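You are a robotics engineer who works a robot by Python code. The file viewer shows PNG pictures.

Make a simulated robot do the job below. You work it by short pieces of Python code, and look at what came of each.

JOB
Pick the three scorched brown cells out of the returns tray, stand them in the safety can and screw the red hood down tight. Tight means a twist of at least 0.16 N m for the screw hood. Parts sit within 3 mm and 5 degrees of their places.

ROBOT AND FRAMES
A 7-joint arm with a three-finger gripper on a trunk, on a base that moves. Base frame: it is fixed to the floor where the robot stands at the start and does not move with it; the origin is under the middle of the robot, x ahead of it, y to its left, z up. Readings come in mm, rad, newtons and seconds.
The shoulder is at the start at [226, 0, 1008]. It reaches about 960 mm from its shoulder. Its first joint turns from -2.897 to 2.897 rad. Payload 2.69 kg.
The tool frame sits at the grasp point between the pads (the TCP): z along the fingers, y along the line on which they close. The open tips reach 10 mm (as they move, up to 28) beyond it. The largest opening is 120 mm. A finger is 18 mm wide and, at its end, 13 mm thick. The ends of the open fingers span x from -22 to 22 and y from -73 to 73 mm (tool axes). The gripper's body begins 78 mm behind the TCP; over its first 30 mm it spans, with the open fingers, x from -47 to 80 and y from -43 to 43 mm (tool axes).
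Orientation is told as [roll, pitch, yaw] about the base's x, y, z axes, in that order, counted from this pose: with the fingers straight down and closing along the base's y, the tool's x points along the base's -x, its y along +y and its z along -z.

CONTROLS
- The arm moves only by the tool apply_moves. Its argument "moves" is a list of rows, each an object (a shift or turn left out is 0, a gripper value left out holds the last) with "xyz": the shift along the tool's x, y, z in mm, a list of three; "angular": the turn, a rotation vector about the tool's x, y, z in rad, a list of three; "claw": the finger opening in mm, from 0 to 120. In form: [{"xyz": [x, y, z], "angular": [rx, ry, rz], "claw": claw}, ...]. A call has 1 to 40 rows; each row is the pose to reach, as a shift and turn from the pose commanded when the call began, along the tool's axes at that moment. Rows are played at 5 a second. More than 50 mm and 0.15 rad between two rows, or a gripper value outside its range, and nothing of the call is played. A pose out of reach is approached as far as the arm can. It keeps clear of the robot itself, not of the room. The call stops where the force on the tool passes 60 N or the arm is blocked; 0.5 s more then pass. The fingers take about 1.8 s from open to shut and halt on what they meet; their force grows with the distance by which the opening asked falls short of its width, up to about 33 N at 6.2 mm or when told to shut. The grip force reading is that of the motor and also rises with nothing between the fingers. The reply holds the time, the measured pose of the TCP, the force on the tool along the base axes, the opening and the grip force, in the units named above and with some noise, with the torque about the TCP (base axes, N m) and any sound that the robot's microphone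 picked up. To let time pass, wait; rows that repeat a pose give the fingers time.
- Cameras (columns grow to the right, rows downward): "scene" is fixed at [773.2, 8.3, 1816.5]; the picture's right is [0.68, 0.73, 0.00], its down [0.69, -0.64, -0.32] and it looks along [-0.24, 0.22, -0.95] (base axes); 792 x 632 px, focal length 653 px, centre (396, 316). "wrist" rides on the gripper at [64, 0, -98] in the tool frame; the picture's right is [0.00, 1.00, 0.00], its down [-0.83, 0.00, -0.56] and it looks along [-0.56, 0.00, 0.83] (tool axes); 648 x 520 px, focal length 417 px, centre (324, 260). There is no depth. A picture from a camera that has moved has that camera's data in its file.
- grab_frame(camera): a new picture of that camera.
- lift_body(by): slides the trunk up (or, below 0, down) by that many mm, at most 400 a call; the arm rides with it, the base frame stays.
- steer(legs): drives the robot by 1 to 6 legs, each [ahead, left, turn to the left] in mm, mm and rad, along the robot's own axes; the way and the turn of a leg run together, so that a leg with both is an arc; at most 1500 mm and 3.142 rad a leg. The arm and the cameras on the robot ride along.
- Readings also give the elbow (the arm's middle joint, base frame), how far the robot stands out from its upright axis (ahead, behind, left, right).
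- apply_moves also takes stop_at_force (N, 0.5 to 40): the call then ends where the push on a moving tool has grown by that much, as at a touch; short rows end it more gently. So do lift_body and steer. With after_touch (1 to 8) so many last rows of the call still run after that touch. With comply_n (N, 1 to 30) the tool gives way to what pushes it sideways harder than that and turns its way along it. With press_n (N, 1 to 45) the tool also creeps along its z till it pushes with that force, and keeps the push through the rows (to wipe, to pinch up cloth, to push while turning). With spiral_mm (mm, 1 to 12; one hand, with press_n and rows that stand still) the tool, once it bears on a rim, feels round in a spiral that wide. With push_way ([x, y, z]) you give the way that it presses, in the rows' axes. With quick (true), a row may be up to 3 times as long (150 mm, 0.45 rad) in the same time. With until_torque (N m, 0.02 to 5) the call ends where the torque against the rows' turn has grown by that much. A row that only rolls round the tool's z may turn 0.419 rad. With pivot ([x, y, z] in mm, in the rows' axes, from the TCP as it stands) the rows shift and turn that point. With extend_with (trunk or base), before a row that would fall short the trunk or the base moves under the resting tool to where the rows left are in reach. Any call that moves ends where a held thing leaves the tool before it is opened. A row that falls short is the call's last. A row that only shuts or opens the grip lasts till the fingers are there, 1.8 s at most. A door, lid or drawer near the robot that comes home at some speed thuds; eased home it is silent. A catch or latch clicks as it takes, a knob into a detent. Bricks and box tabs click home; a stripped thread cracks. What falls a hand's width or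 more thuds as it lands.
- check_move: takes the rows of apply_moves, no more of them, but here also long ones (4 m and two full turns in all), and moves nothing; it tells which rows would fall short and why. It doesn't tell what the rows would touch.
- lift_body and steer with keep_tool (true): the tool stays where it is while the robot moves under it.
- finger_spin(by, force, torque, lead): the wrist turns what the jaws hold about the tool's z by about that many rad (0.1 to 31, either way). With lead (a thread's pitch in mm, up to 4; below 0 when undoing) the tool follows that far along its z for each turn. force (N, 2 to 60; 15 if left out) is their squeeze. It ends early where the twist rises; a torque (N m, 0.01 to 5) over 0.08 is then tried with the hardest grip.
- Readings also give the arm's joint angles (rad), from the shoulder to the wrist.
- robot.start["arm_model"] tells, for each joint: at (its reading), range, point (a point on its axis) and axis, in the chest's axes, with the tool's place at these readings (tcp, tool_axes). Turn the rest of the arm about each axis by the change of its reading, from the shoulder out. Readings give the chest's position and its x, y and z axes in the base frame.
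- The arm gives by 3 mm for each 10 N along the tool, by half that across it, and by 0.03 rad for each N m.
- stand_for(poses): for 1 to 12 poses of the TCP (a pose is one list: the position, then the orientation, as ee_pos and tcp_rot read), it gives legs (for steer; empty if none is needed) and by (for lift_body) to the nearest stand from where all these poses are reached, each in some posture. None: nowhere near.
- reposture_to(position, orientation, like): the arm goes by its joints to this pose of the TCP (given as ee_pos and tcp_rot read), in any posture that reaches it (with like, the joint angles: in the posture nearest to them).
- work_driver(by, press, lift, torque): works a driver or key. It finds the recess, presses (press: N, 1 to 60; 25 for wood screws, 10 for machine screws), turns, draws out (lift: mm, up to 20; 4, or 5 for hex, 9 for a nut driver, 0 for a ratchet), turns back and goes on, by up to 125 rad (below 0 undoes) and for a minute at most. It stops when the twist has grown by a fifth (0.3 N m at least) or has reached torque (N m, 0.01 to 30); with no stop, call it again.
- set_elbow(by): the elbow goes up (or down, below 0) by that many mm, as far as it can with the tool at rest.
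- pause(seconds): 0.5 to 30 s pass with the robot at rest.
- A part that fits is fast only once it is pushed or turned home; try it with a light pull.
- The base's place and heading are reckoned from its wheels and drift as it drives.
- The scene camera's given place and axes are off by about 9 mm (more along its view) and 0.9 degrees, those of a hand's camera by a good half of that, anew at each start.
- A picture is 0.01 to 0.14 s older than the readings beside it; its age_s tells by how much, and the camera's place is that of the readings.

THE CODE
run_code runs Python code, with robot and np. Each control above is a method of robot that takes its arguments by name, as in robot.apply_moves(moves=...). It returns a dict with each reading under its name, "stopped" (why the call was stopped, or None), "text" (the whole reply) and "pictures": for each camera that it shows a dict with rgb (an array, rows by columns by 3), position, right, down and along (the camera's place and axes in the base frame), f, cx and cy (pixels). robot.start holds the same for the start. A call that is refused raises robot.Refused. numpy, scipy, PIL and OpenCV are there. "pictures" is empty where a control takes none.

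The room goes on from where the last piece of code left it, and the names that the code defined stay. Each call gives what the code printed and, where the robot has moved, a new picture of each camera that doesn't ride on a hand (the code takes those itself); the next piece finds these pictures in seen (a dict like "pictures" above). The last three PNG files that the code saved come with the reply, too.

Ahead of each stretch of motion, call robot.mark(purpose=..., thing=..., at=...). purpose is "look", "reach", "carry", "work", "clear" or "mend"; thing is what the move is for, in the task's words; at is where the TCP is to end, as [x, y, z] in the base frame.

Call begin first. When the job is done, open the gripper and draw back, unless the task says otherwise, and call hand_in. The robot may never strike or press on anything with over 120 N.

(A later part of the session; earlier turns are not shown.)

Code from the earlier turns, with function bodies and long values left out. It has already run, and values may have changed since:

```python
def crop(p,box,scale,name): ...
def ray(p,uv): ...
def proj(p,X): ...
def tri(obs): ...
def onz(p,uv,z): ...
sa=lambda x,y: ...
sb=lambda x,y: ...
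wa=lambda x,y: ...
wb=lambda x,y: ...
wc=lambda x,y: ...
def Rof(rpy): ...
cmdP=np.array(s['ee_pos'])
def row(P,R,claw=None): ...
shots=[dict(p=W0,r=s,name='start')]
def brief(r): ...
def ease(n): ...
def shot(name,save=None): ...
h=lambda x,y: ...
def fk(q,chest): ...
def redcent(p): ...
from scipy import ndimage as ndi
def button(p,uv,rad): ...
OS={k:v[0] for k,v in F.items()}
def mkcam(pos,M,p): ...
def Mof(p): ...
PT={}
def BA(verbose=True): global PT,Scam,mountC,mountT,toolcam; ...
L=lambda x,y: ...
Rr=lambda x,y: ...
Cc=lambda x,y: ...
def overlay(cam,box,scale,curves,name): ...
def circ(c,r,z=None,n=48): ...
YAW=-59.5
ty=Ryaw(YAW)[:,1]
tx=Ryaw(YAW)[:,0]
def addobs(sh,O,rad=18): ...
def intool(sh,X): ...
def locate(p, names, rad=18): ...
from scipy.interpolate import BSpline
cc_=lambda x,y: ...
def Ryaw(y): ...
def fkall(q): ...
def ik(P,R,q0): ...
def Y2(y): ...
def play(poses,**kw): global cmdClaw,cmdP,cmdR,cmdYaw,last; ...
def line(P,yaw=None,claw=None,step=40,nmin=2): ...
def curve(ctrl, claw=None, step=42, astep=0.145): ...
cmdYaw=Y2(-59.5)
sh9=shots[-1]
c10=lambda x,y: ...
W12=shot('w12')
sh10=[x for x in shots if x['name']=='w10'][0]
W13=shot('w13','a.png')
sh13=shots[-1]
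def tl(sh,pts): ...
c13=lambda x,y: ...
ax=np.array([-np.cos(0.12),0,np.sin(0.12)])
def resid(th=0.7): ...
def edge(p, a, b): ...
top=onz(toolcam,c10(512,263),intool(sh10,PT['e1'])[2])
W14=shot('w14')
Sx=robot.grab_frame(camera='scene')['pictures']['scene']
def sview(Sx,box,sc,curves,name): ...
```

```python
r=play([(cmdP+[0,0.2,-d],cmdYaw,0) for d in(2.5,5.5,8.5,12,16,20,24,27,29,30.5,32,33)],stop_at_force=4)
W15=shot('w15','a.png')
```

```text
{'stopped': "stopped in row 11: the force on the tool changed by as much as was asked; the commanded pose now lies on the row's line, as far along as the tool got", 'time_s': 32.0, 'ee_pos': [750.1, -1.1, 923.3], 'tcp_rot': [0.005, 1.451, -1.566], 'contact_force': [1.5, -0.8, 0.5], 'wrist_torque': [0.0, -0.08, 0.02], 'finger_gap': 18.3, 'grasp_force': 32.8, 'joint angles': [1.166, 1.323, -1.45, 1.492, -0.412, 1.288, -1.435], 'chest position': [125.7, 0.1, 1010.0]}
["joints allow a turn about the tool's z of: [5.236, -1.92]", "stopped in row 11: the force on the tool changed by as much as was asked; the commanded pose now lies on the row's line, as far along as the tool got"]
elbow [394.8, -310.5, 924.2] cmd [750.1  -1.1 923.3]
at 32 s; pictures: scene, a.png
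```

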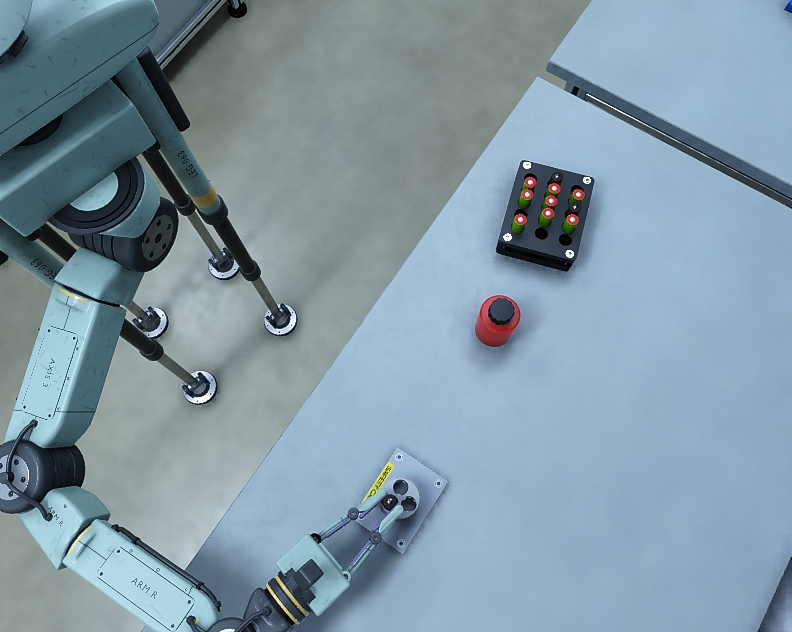

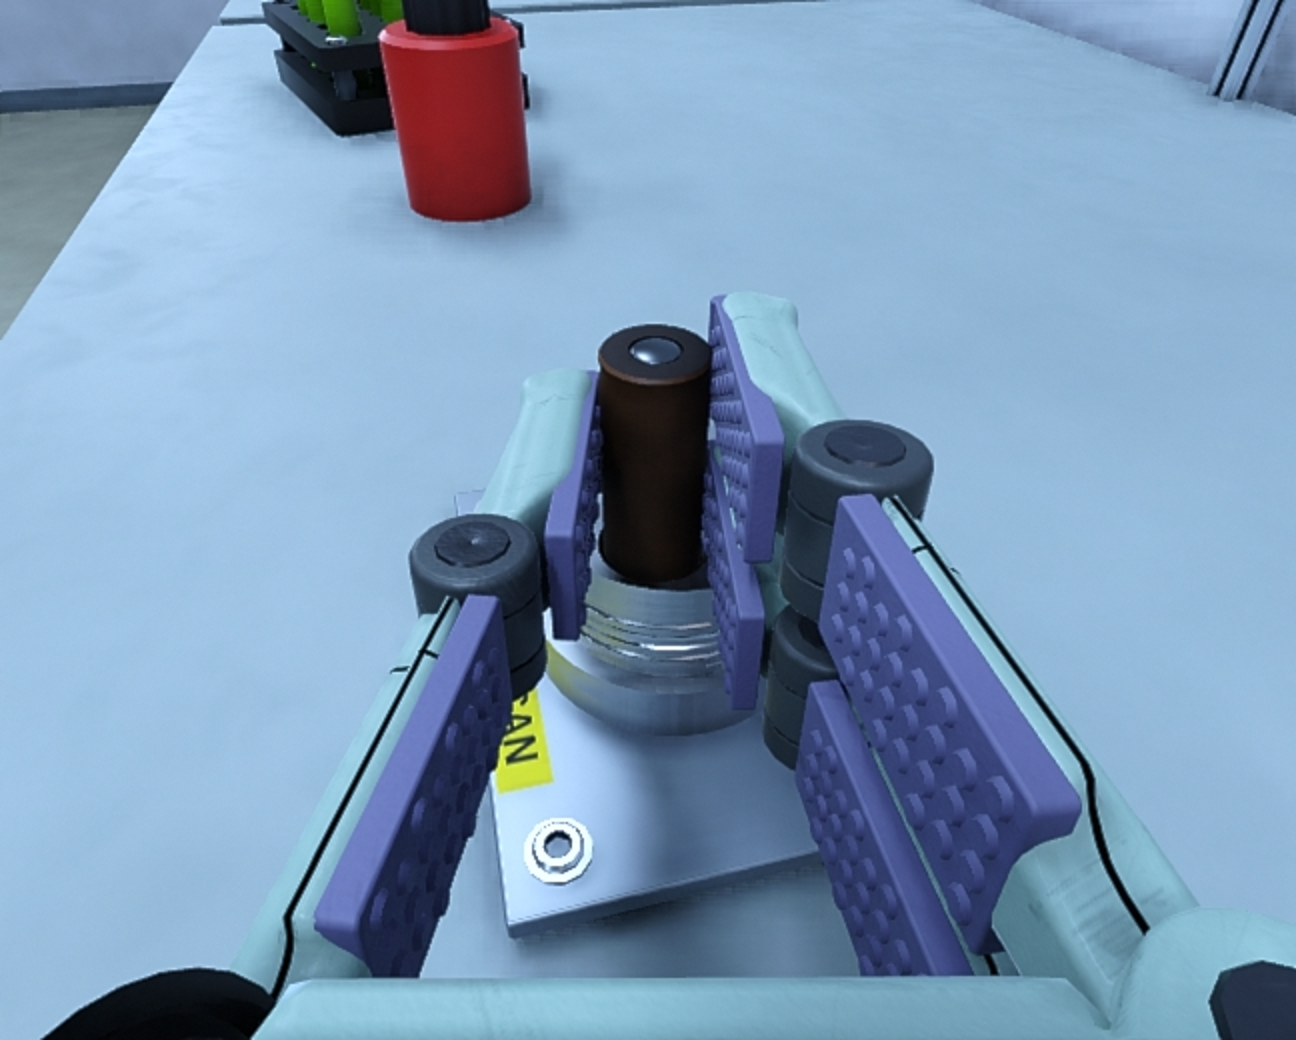

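```python
cmdP=np.array([749.5,-1.3,923.3]);cmdYaw=Y2((-90,83));cmdR=Ryaw(cmdYaw)
addobs(shots[-1],{'cs2':h(558,849),'c1':h(656,351.5)})
robot.mark(purpose='clear',thing='first scorched brown cell',at=[749.5,-6,985])
r=play([(cmdP,cmdYaw,26)])
W16=shot('w16');crop(W16,(200,110,460,370),3,'b.png')
r=play(line(cmdP+[0,-5,62],claw=26,step=22))
robot.mark(purpose='reach',thing='second scorched brown cell',at=[621,529,928])
C_=PT['bC']+0.5*ty
pp=curve([([745,10,1015],(-86,70)),([690,230,1025],(-70,25)),([625,515,1020],(YAW,0)),([C_[0],C_[1],965],(YAW,0))],claw=26,step=42)
print(len(pp),robot.check_move(moves=[row(P,Ryaw(y)) for P,y,c in pp])['text'])
r=play(pp)
W17=shot('w17','a.png');o=locate(W17,['g23','g13','g12','g21'])
```

```text
{'stopped': None, 'time_s': 32.6, 'ee_pos': [748.7, -0.7, 922.6], 'tcp_rot': [0.007, 1.452, -1.563], 'contact_force': [0.6, -0.2, 0.1], 'wrist_torque': [0.02, 0.01, 0.02], 'finger_gap': 26.0, 'grasp_force': 0.0, 'joint angles': [1.168, 1.321, -1.45, 1.496, -0.414, 1.285, -1.433], 'chest position': [125.7, 0.1, 1010.0]}
['mean force: [0.42, -0.12, 0.29]', "joints allow a turn about the tool's z of: [5.236, -1.92]"]
elbow [392.8, -308.0, 922.3] cmd [749.5  -1.3 923.3]
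{'stopped': None, 'time_s': 34.1, 'ee_pos': [748.6, -5.4, 985.8], 'tcp_rot': [0.002, 1.45, -1.568], 'contact_force': [-0.6, -0.3, 0.1], 'wrist_torque': [0.01, 0.01, 0.01], 'finger_gap': 26.0, 'grasp_force': 0.1, 'joint angles': [1.159, 1.398, -1.368, 1.499, -0.372, 1.297, -1.34], 'chest position': [125.7, 0.1, 1010.0]}
["joints allow a turn about the tool's z of: [5.061, -2.094]"]
elbow [399.0, -309.7, 954.4] cmd [749.5  -6.3 985.3]
23 every row is in reach
{'stopped': None, 'time_s': 39.1, 'ee_pos': [620.1, 527.7, 967.0], 'tcp_rot': [-0.001, -0.002, -1.036], 'contact_force': [0.6, 0.4, -1.2], 'wrist_torque': [0.02, 0.02, 0.01], 'finger_gap': 26.0, 'grasp_force': 0.0, 'joint angles': [-0.499, 1.923, -1.665, 0.829, -1.248, 1.744, -0.764], 'chest position': [125.7, 0.0, 1009.5]}
["joints allow a turn about the tool's z of: [3.84, -2.269]"]
elbow [506.5, 194.2, 1131.8] cmd [620.9 529.  965. ]
g23 tool [22.57  0.51 45.89] err [ 0.32 -0.64  0.  ]
g13 tool [ 22.41 -37.92  45.95] err [ 0.19 -0.83  0.  ]
g12 tool [ -0.18 -37.86  46.01] err [ 0.25 -0.94  0.  ]
g21 tool [-22.62   0.68  45.99] err [ 0.53 -0.81  0.  ]
at 39 s; pictures: scene, b.png, a.png
```

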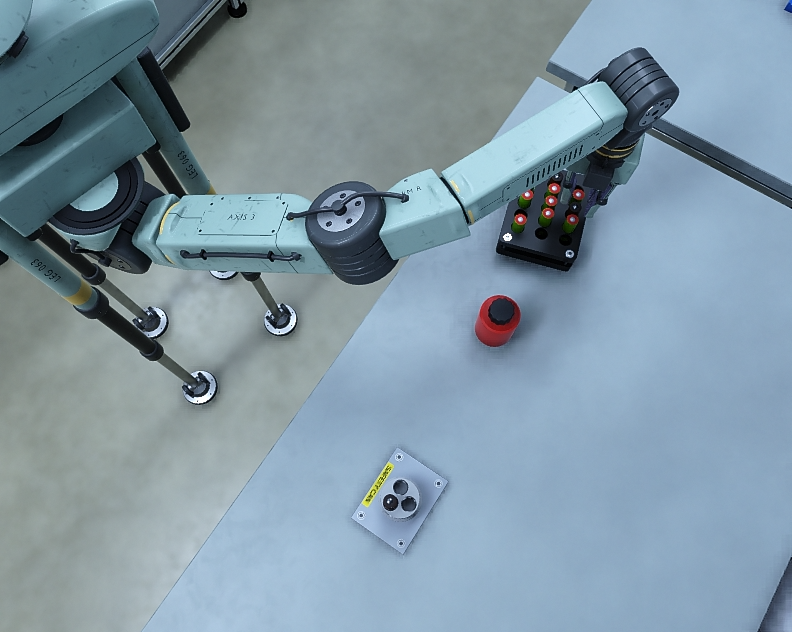

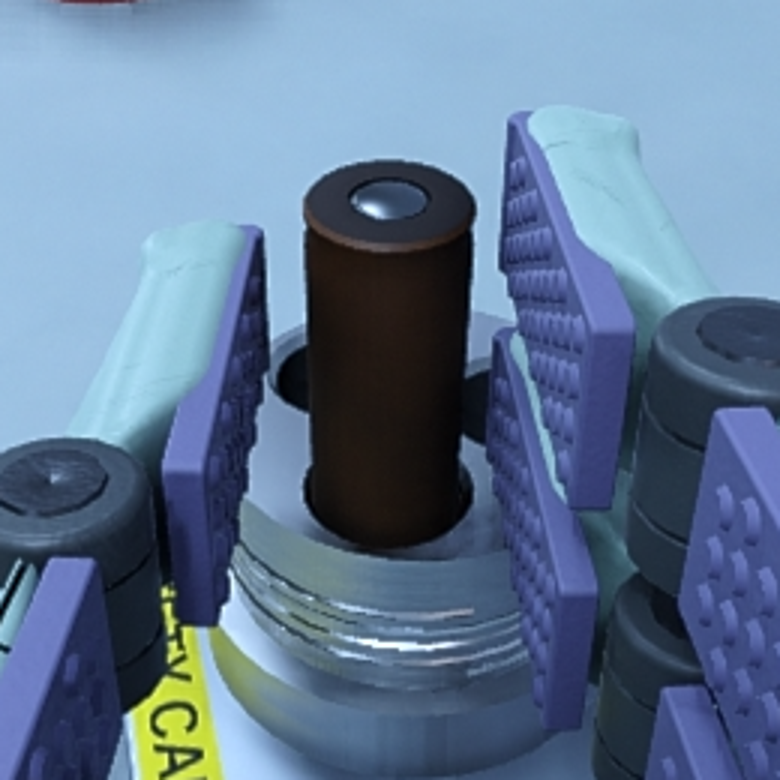

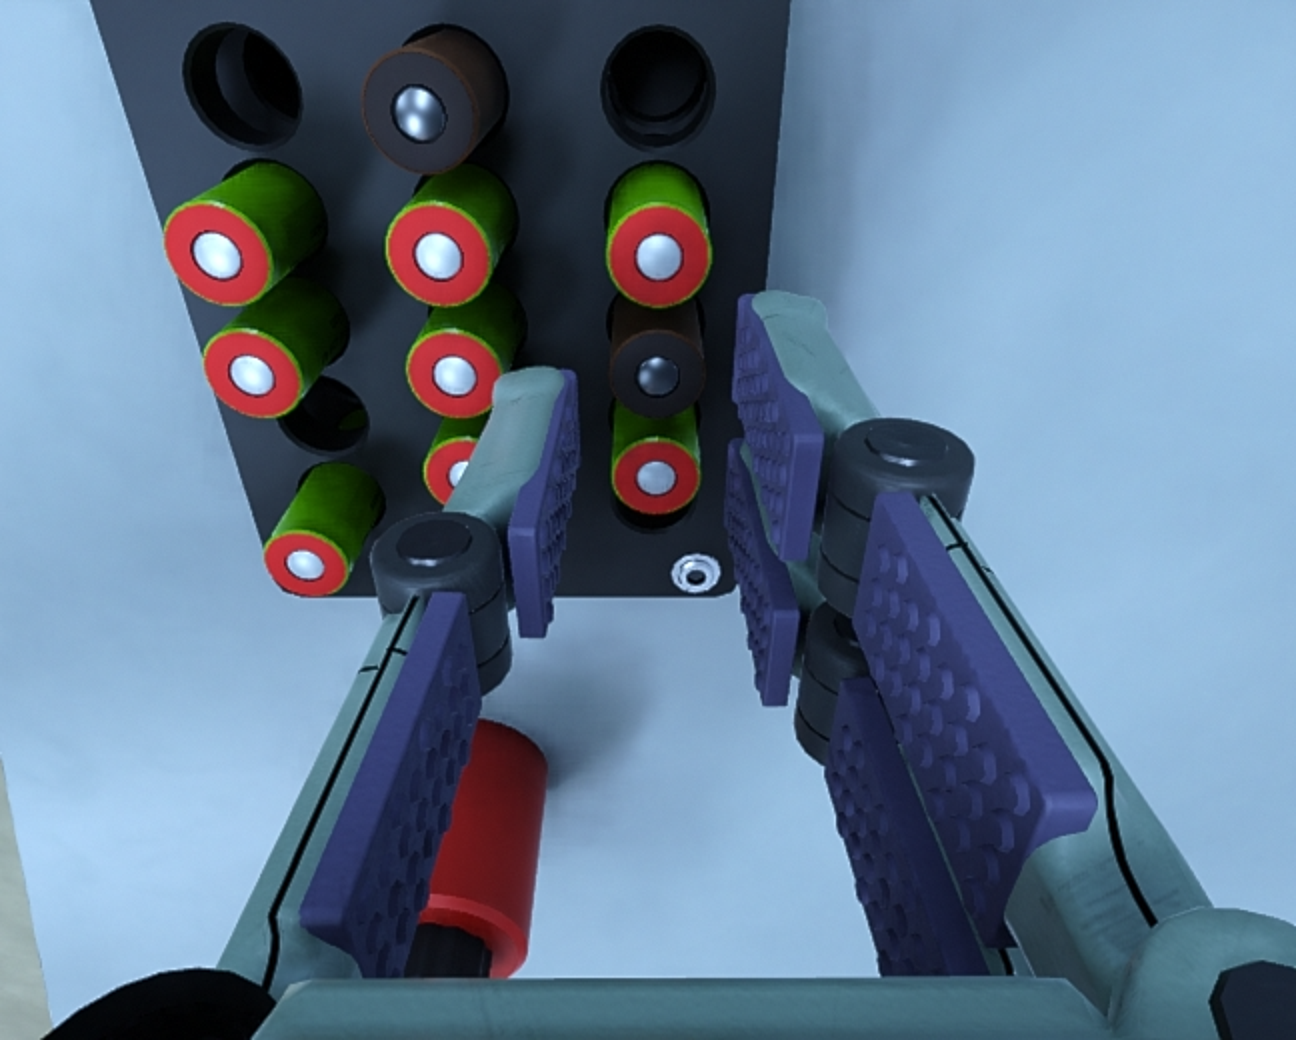

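```python
addobs(shots[-1],{**o,'g03':h(217,255),'g02':h(253,375),'bB':h(420,114),'bC':h(657,376),'ts1':h(695,574)})
T_=cmdP+0.6*ty;T_[2]=927.7
r=play(line(T_,step=12),stop_at_force=6)
W18=shot('w18');crop(W18,(200,110,460,370),4,'a.png');o=locate(W18,['g23','g13','g21'])
```

```text
{'stopped': None, 'time_s': 41.2, 'ee_pos': [621.1, 530.5, 927.8], 'tcp_rot': [-0.001, -0.002, -1.036], 'contact_force': [0.5, 1.0, -0.3], 'wrist_torque': [-0.03, 0.01, -0.01], 'finger_gap': 26.0, 'grasp_force': 0.2, 'joint angles': [-0.473, 1.878, -1.679, 0.895, -1.267, 1.682, -0.738], 'chest position': [125.7, 0.1, 1009.5]}
["joints allow a turn about the tool's z of: [3.84, -2.269]"]
elbow [518.2, 185.8, 1112.8] cmd [621.4 529.3 927.7]
g23 tool [22.6  -1.71  6.7 ] err [-0.62  1.15  0.  ]
g13 tool [ 22.45 -39.81   6.75] err [-0.47  1.13  0.  ]
g21 tool [-22.24  -1.54   6.79] err [-0.58  1.28  0.  ]
at 41 s; pictures: scene, a.png
```

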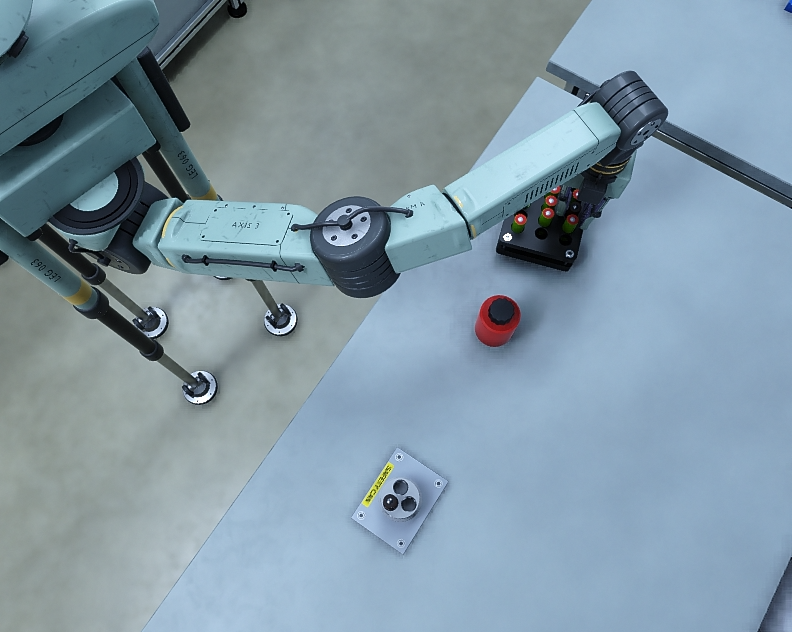

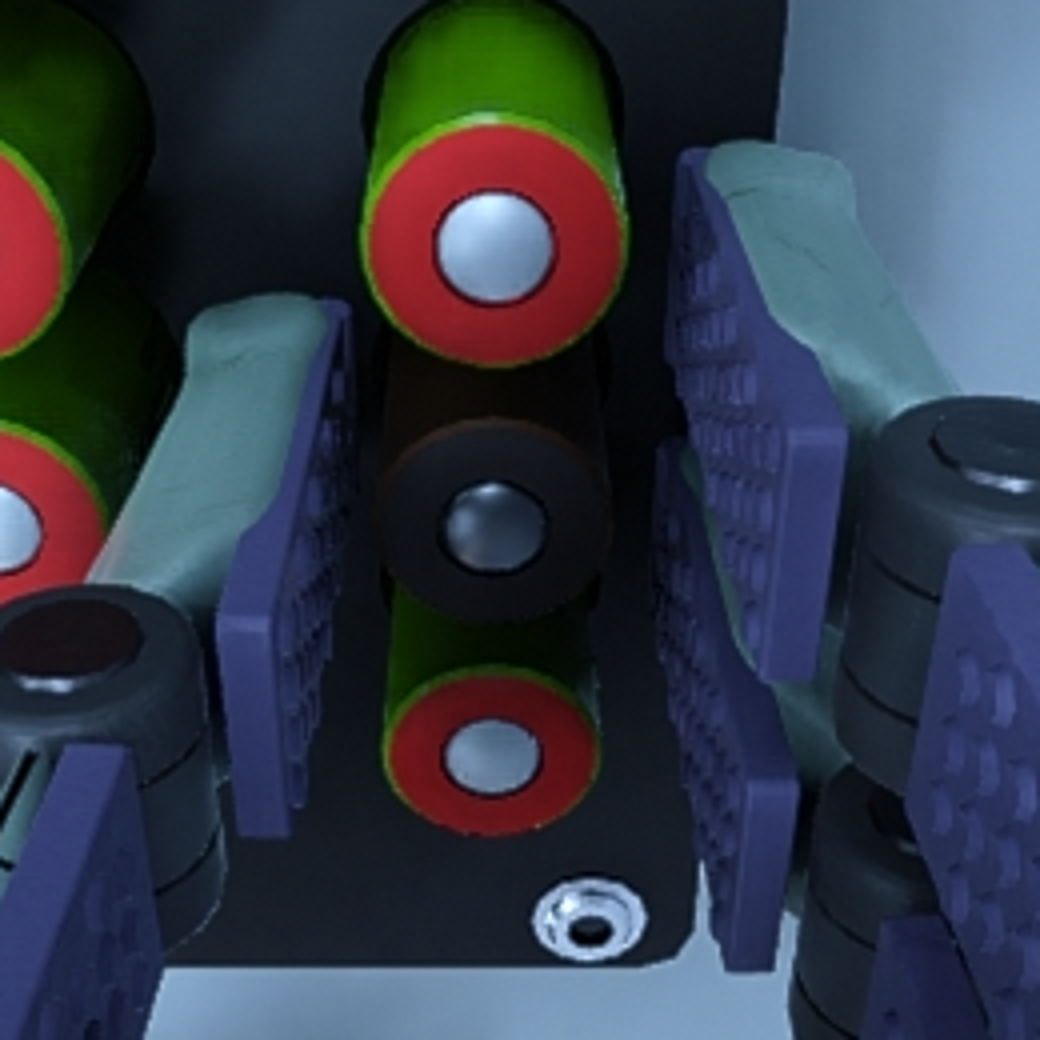

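```python
addobs(shots[-1],{**o,'bC':c10(495,528),'ts1':c10(590,920)},24)
T_=cmdP-1.1*ty
r=play([(T_,cmdYaw,22),(T_,cmdYaw,0)])
W19=shot('w19');crop(W19,(200,110,460,370),4,'a.png');o=locate(W19,['g23','g13','g21'])
```

```text
{'stopped': None, 'time_s': 42.2, 'ee_pos': [621.0, 527.8, 927.5], 'tcp_rot': [0.003, -0.002, -1.039], 'contact_force': [0.7, 0.7, -0.3], 'wrist_torque': [0.01, 0.0, -0.01], 'finger_gap': 17.5, 'grasp_force': 33.1, 'joint angles': [-0.466, 1.88, -1.677, 0.909, -1.265, 1.679, -0.728], 'chest position': [125.8, 0.1, 1009.5]}
["joints allow a turn about the tool's z of: [3.84, -2.269]"]
elbow [519.3, 186.7, 1115.1] cmd [620.4 528.7 927.7]
g23 tool [22.46 -1.49  6.39] err [-0.38 -1.51  0.  ]
g13 tool [ 22.1  -38.39   6.29] err [ 0.86 -1.    0.  ]
g21 tool [-22.78  -1.42   6.49] err [-0.34 -1.84  0.  ]
at 42 s; pictures: scene, a.png
```

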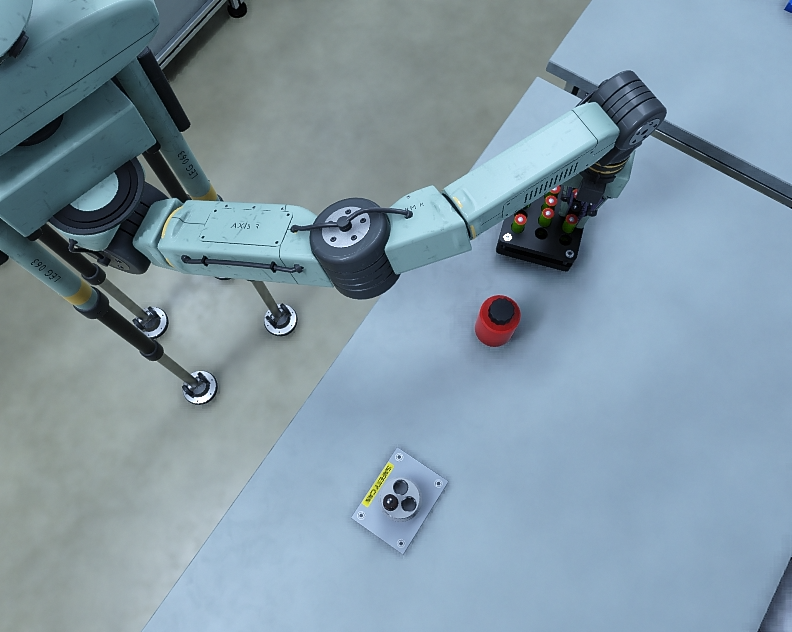

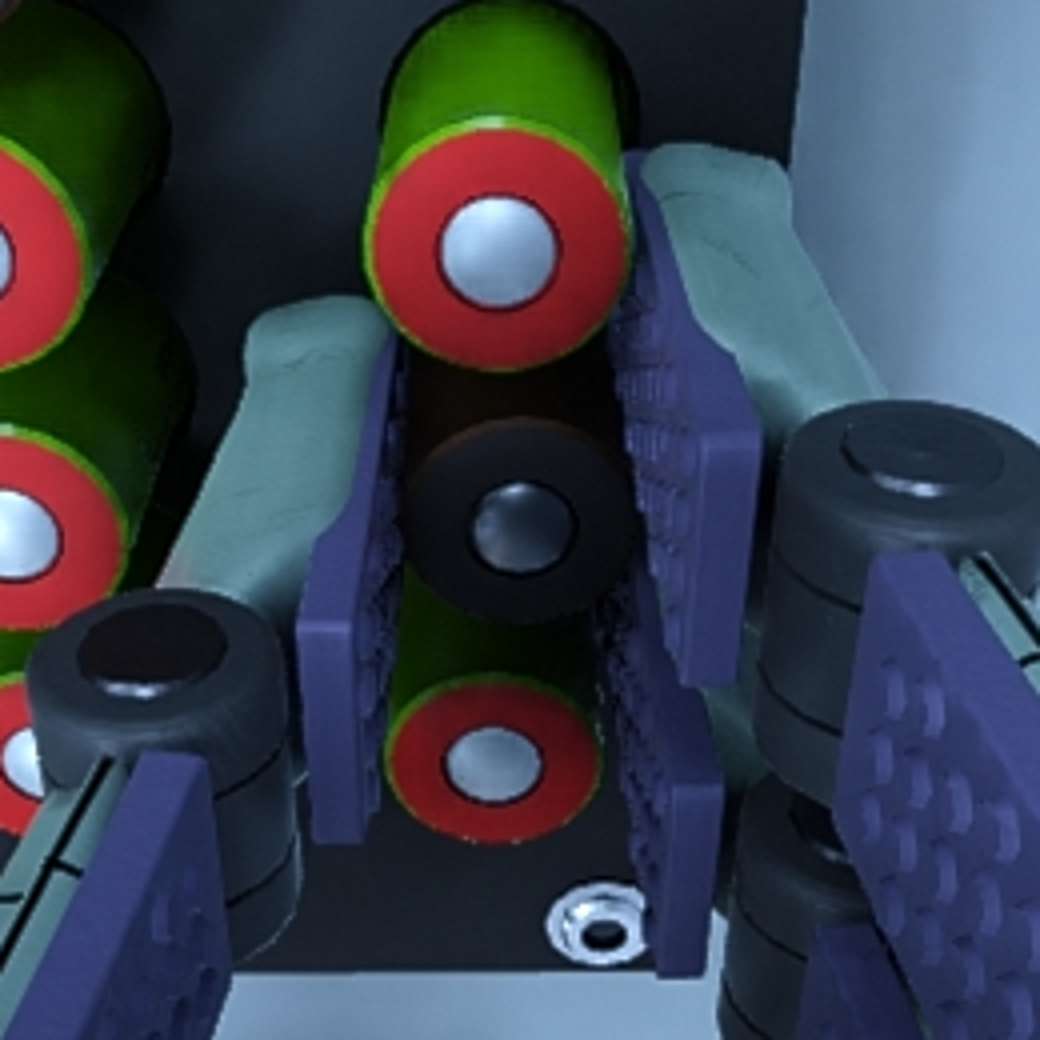

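```python
robot.mark(purpose='carry',thing='second scorched brown cell',at=[744,47,942])
r=play([(cmdP+0.3*ty+[0,0,d],cmdYaw,0) for d in(1.5,5,10,16,23,28)])
W20=shot('w20');crop(W20,(200,110,460,370),4,'a.png');o=locate(W20,['g23','g13'])
```

```text
{'stopped': None, 'time_s': 43.8, 'ee_pos': [620.4, 529.8, 955.5], 'tcp_rot': [-0.001, 0.0, -1.036], 'contact_force': [0.8, -0.6, -0.9], 'wrist_torque': [-0.09, -0.08, -0.04], 'finger_gap': 17.5, 'grasp_force': 33.3, 'joint angles': [-0.492, 1.909, -1.665, 0.845, -1.253, 1.728, -0.757], 'chest position': [125.8, 0.1, 1009.5]}
["joints allow a turn about the tool's z of: [3.84, -2.269]"]
elbow [509.0, 194.3, 1125.8] cmd [620.7 528.9 955.7]
g23 tool [22.51  0.08 34.44] err [0.23 1.28 0.  ]
g13 tool [ 22.01 -38.6   34.49] err [0.07 0.67 0.  ]
at 44 s; pictures: scene, a.png
```

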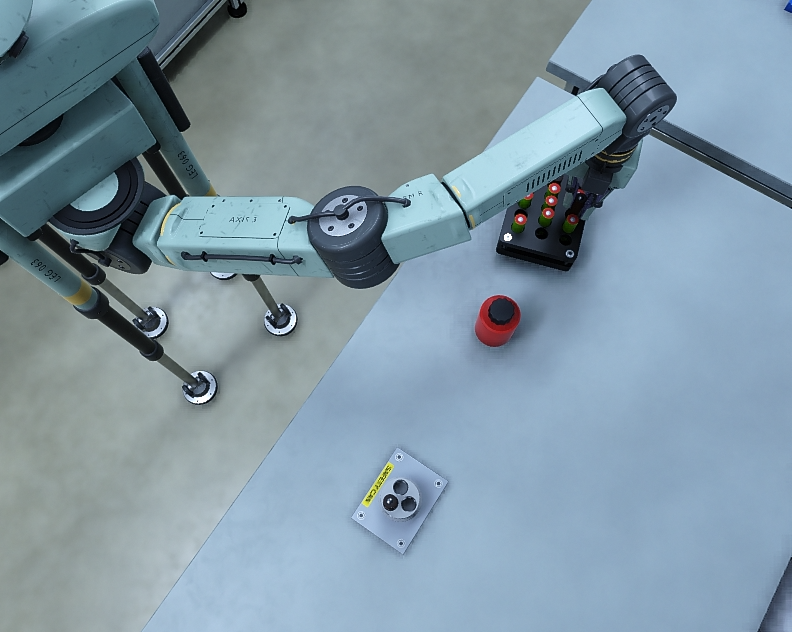

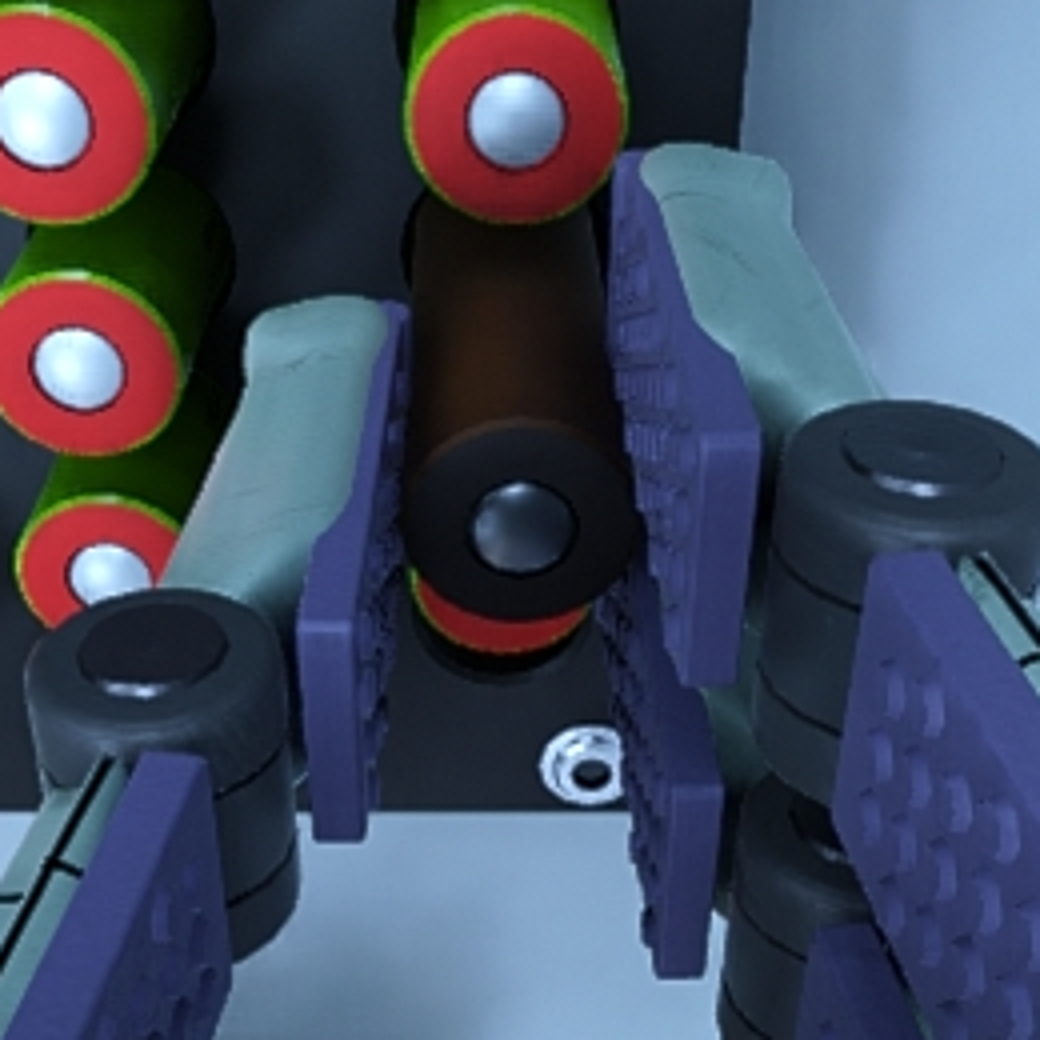

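```python
H=PT['h0']-0.4*ty;y0=(YAW,0);P0=cmdP.copy()
up=[(P0+[0,0,d],y0,0) for d in(3,9,17,27,38)]
cmdP=P0+[0,0,38]
def curve2(ctrl,claw,step,v0):
    # like curve, but entered at v0 mm a row
    C=np.vstack([np.r_[cmdP,cmdYaw]]+[np.r_[np.array(c,float),Y2(y)] for c,y in ctrl]);k=2
    kn=np.r_[[0]*k,np.linspace(0,1,len(C)-k+1),[1]*k];Q=BSpline(kn,C,k)(np.linspace(0,1,900))
    sL=np.r_[0,np.cumsum(np.linalg.norm(np.diff(Q[:,:3],axis=0),axis=1))];d=0;v=v0;out=[]
    while d<sL[-1]:
        v=max(2,min(v+3,step,np.sqrt(2*4*(sL[-1]-d))-2));d=min(d+v,sL[-1])
        u=np.array([np.interp(d,sL,Q[:,i]) for i in range(5)]);out.append((u[:3],u[3:],claw))
    return out
pp=up+curve2([([P0[0],P0[1],1016],y0),([626,485,1036],y0),([H[0]-12,H[1]+50,1040],y0),([H[0],H[1],1012],y0)],0,28,9)
cmdP=P0
print(len(pp),[p[0].round().tolist() for p in pp[:11]]);ck=robot.check_move(moves=[row(P,Ryaw(y)) for P,y,c in pp])['text'];print(ck)
if ck.startswith('every') and len(pp)<=40:
    r=play(pp)
    W21=shot('w21','a.png');crop(W21,(250,30,430,280),5,'b.png')
```

```text
29 [[621.0, 529.0, 959.0], [621.0, 529.0, 965.0], [621.0, 529.0, 973.0], [621.0, 529.0, 983.0], [621.0, 529.0, 994.0], [621.0, 527.0, 1006.0], [622.0, 519.0, 1018.0], [624.0, 504.0, 1027.0], [628.0, 484.0, 1031.0], [634.0, 460.0, 1033.0], [641.0, 434.0, 1034.0]]
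every row is in reach
{'stopped': None, 'time_s': 49.9, 'ee_pos': [743.0, 48.5, 1010.8], 'tcp_rot': [-0.001, 0.001, -1.036], 'contact_force': [0.0, 0.2, -0.5], 'wrist_torque': [-0.02, 0.05, 0.0], 'finger_gap': 17.5, 'grasp_force': 32.7, 'joint angles': [0.735, 1.958, -1.347, 1.515, -1.183, 1.801, -1.236], 'chest position': [125.7, 0.0, 1009.8]}
["joints allow a turn about the tool's z of: [4.189, -1.745]"]
elbow [492.8, -196.4, 1153.0] cmd [ 743.6   47.2 1012. ]
at 50 s; pictures: scene, a.png, b.png
```

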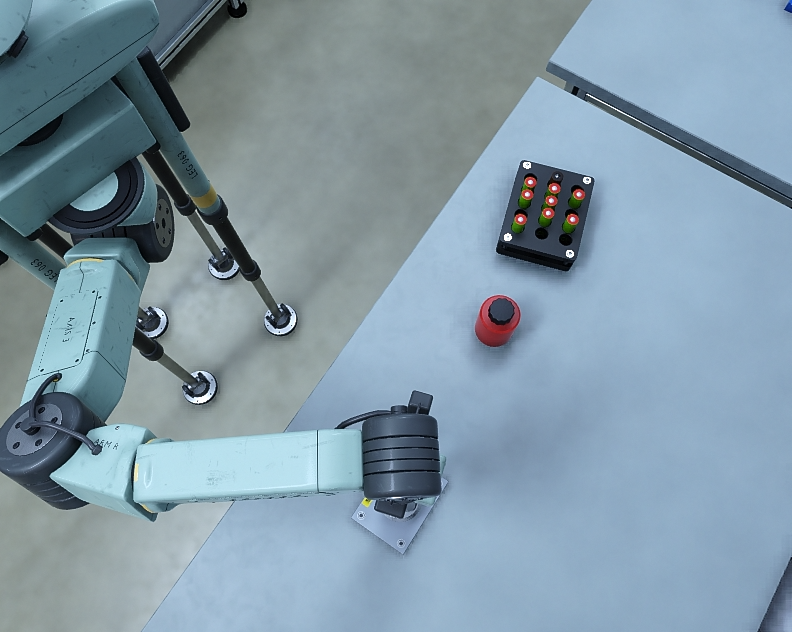

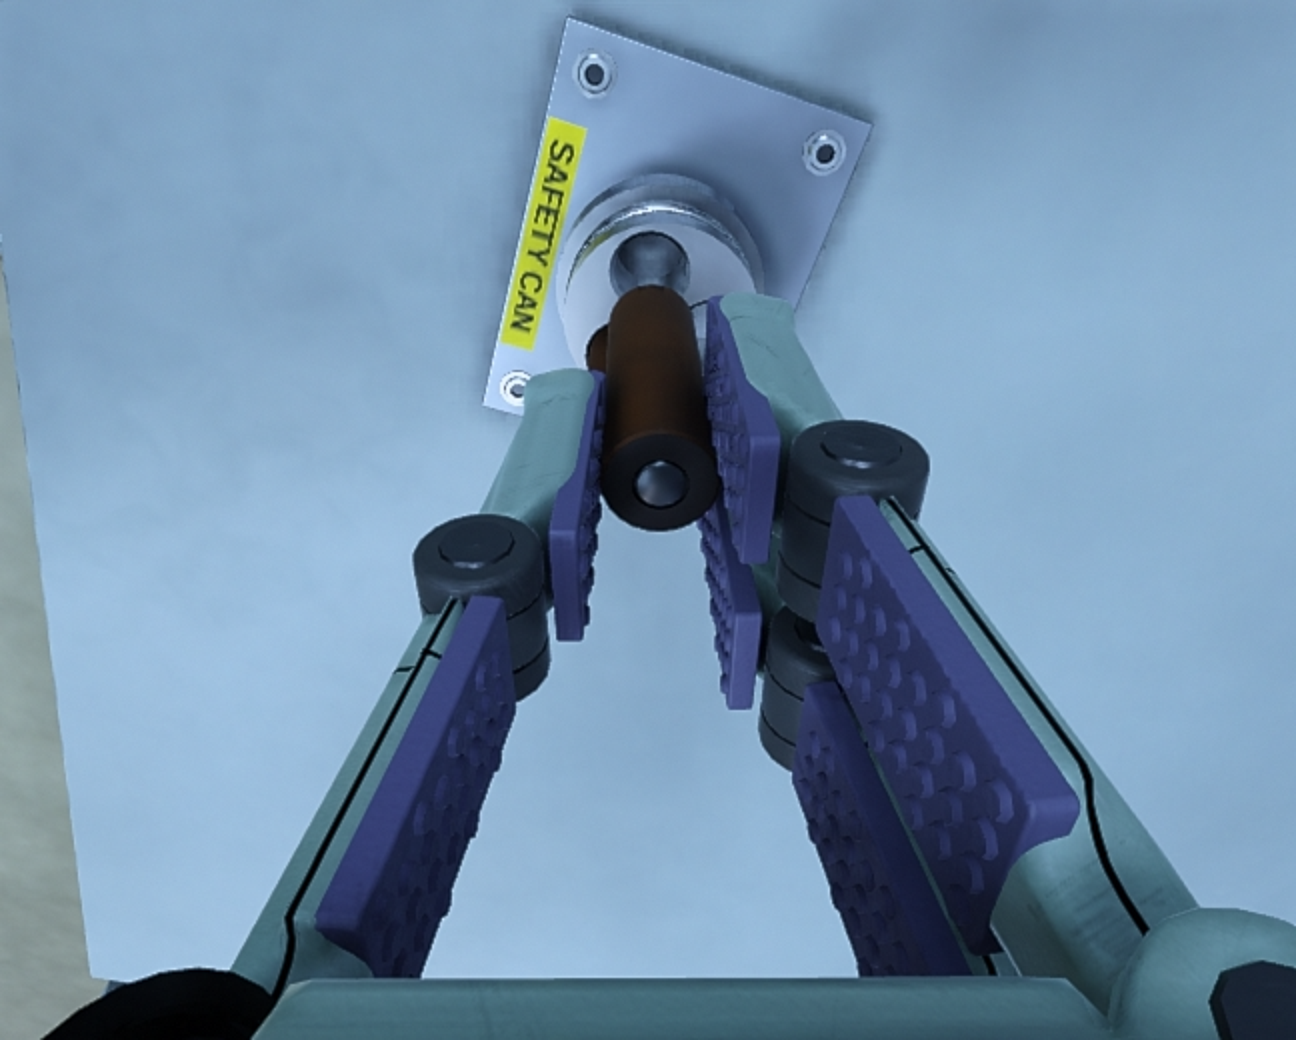

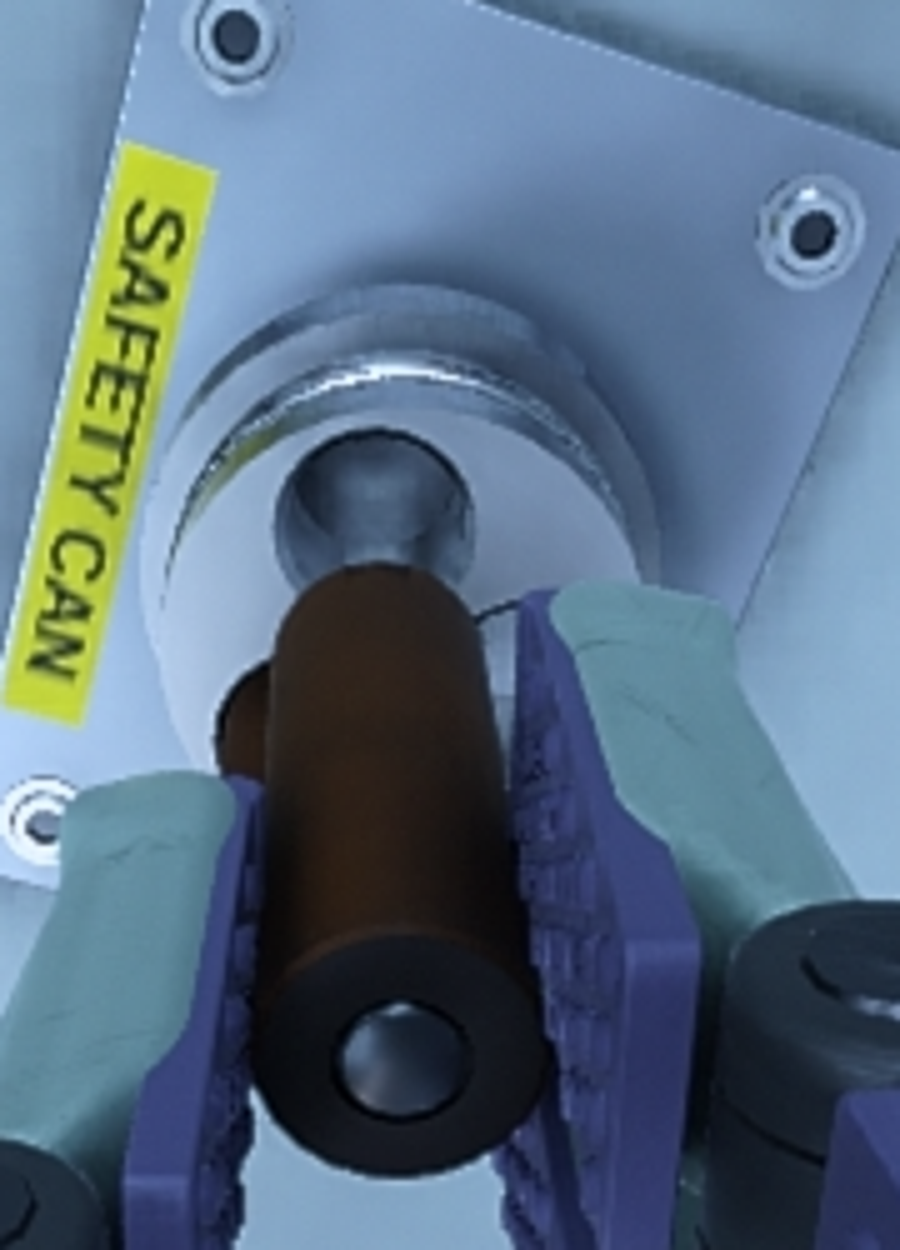

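```python
c21=lambda x,y:(250+x/5,30+y/5)
sh21=shots[-1]
addobs(sh21,{'cs0':c21(236,38),'cs1':c21(813,233),'cs2':c21(45,823),'h0':c21(375,528)})
BA(False);resid()
print(mountT,[PT[k].round(1) for k in('h0','h1','h2','cs0')],sh21['P'])
print('top',onz(toolcam,c21(403,1060),7),'foot',onz(toolcam,c21(376,563),71.5)-[9,0,0])
for v in(165,175):
    l=edge(W21,(299,v),(309,v));rr=edge(W21,(343,v),(351,v));print(v,l,rr)
print('bore',intool(sh21,PT['h0']),intool(sh21,onz(sh21['cam'],c21(375,528),PT['h0'][2])),'neighbour',intool(sh21,PT['h2']))
```

```text
start cs2 [ 73.2 434.9] [0.86 0.31]
w1 bC [616.  209.5] [0.27 0.72]
w1 ts1 [542.5 274.5] [ 0.2  -0.72]
w1 cs0 [221.  442.5] [-0.71  0.54]
w13 cs2 [289. 483.] [-0.07  0.94]
w13 knob [232.   64.5] [-0.45  0.85]
w13 ts1 [258.  64.] [-1.17 -0.02]
w13 ts2 [151.5  50.5] [ 1.09 -1.1 ]
[  66.46791787   -2.67364508 -100.60850093] [array([744. ,  47. , 893.3]), array([767.9,  40. , 893.4]), array([749.9,  22.7, 893.3]), array([709.5,  75.6, 857.2])] [ 742.9323256   49.0620856 1010.6926319]
top [-0.03124438  0.58325119  7.        ] foot [ 0.00877261 -0.56913498 71.5       ]
165 [299.63291139 165.        ] [347.82539683 165.        ]
175 [303.05063291 175.        ] [349.22222222 175.        ]
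bore [ -2.66  -0.1  117.34] [ -2.56  -0.15 117.34] neighbour [-26.61  -7.45 117.29]
at 50 s; pictures: none, as the robot has not moved
```

```python
T_=cmdP-1.7*tx+0.3*ty;T_[2]=971.5
r=play(line(T_,claw=0,step=12),stop_at_force=4)
W22=shot('w22');crop(W22,(250,20,450,270),5,'b.png')
```

```text
{'stopped': None, 'time_s': 51.9, 'ee_pos': [743.9, 45.9, 969.5], 'tcp_rot': [-0.004, 0.003, -1.037], 'contact_force': [0.3, 0.7, -0.6], 'wrist_torque': [-0.01, -0.01, 0.02], 'finger_gap': 17.5, 'grasp_force': 32.8, 'joint angles': [0.754, 1.906, -1.388, 1.58, -1.227, 1.744, -1.216], 'chest position': [125.8, 0.1, 1009.8]}
["joints allow a turn about the tool's z of: [4.189, -1.745]"]
elbow [494.7, -204.7, 1131.2] cmd [744.7  45.9 971.5]
at 52 s; pictures: scene, b.png
```

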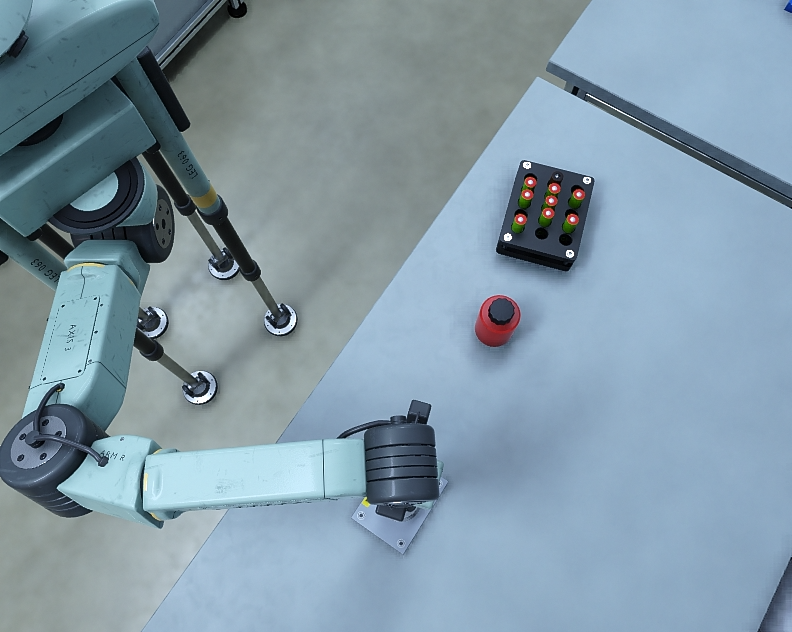

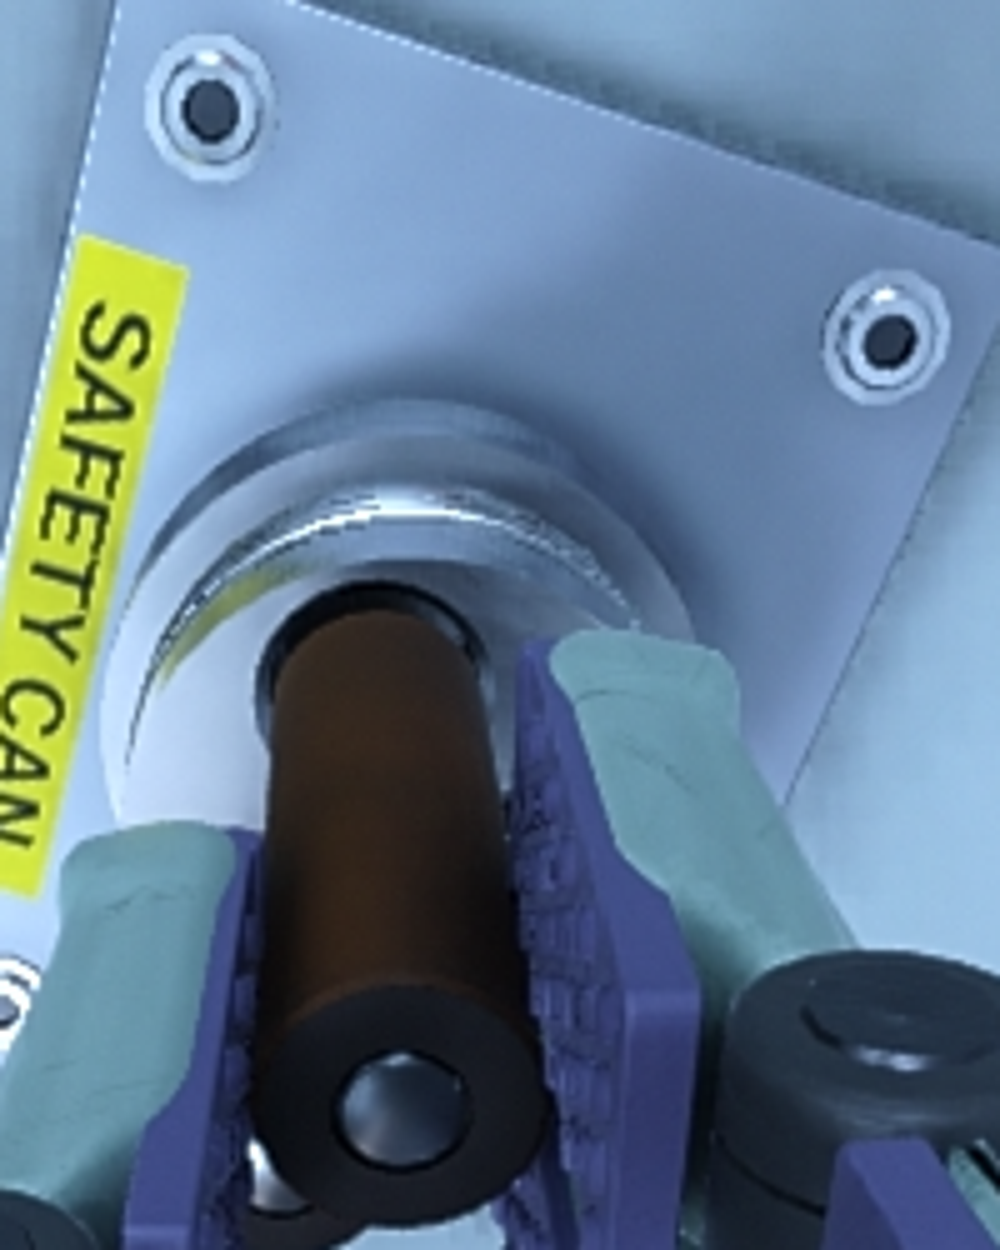

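```python
c22=lambda x,y:(250+x/5,20+y/5)
sh22=shots[-1];addobs(sh22,{'cs0':c22(211,111),'cs1':c22(890,341)});BA(False)
b=intool(sh22,PT['h0']);print(b,onz(toolcam,c22(374,580),b[2])-[10.7,0,0])
if np.hypot(b[0],b[1]+0.57)<1.2:
    dxy=b[0]*tx+(b[1]+0.57)*ty
    r=play([(cmdP+0.7*dxy+[0,0,-d],cmdYaw,0) for d in(2,4.5,7.5,11,15,19,22.5,25,27,28.5,30,31.5)],stop_at_force=4)
    W23=shot('w23');crop(W23,(220,20,460,320),4,'b.png')
```

```text
[-0.12 -0.23 75.99] [-0.32611505 -0.70127557 75.99      ]
{'stopped': None, 'time_s': 54.6, 'ee_pos': [744.6, 45.8, 940.7], 'tcp_rot': [-0.005, -0.002, -1.038], 'contact_force': [-0.3, -3.6, 1.3], 'wrist_torque': [-0.15, 0.0, 0.0], 'finger_gap': 17.5, 'grasp_force': 32.8, 'joint angles': [0.759, 1.869, -1.424, 1.62, -1.262, 1.703, -1.203], 'chest position': [125.7, -0.2, 1009.8]}
["joints allow a turn about the tool's z of: [4.189, -1.745]"]
elbow [497.5, -210.7, 1121.8] cmd [744.9  45.9 940. ]
at 55 s; pictures: scene, b.png
```

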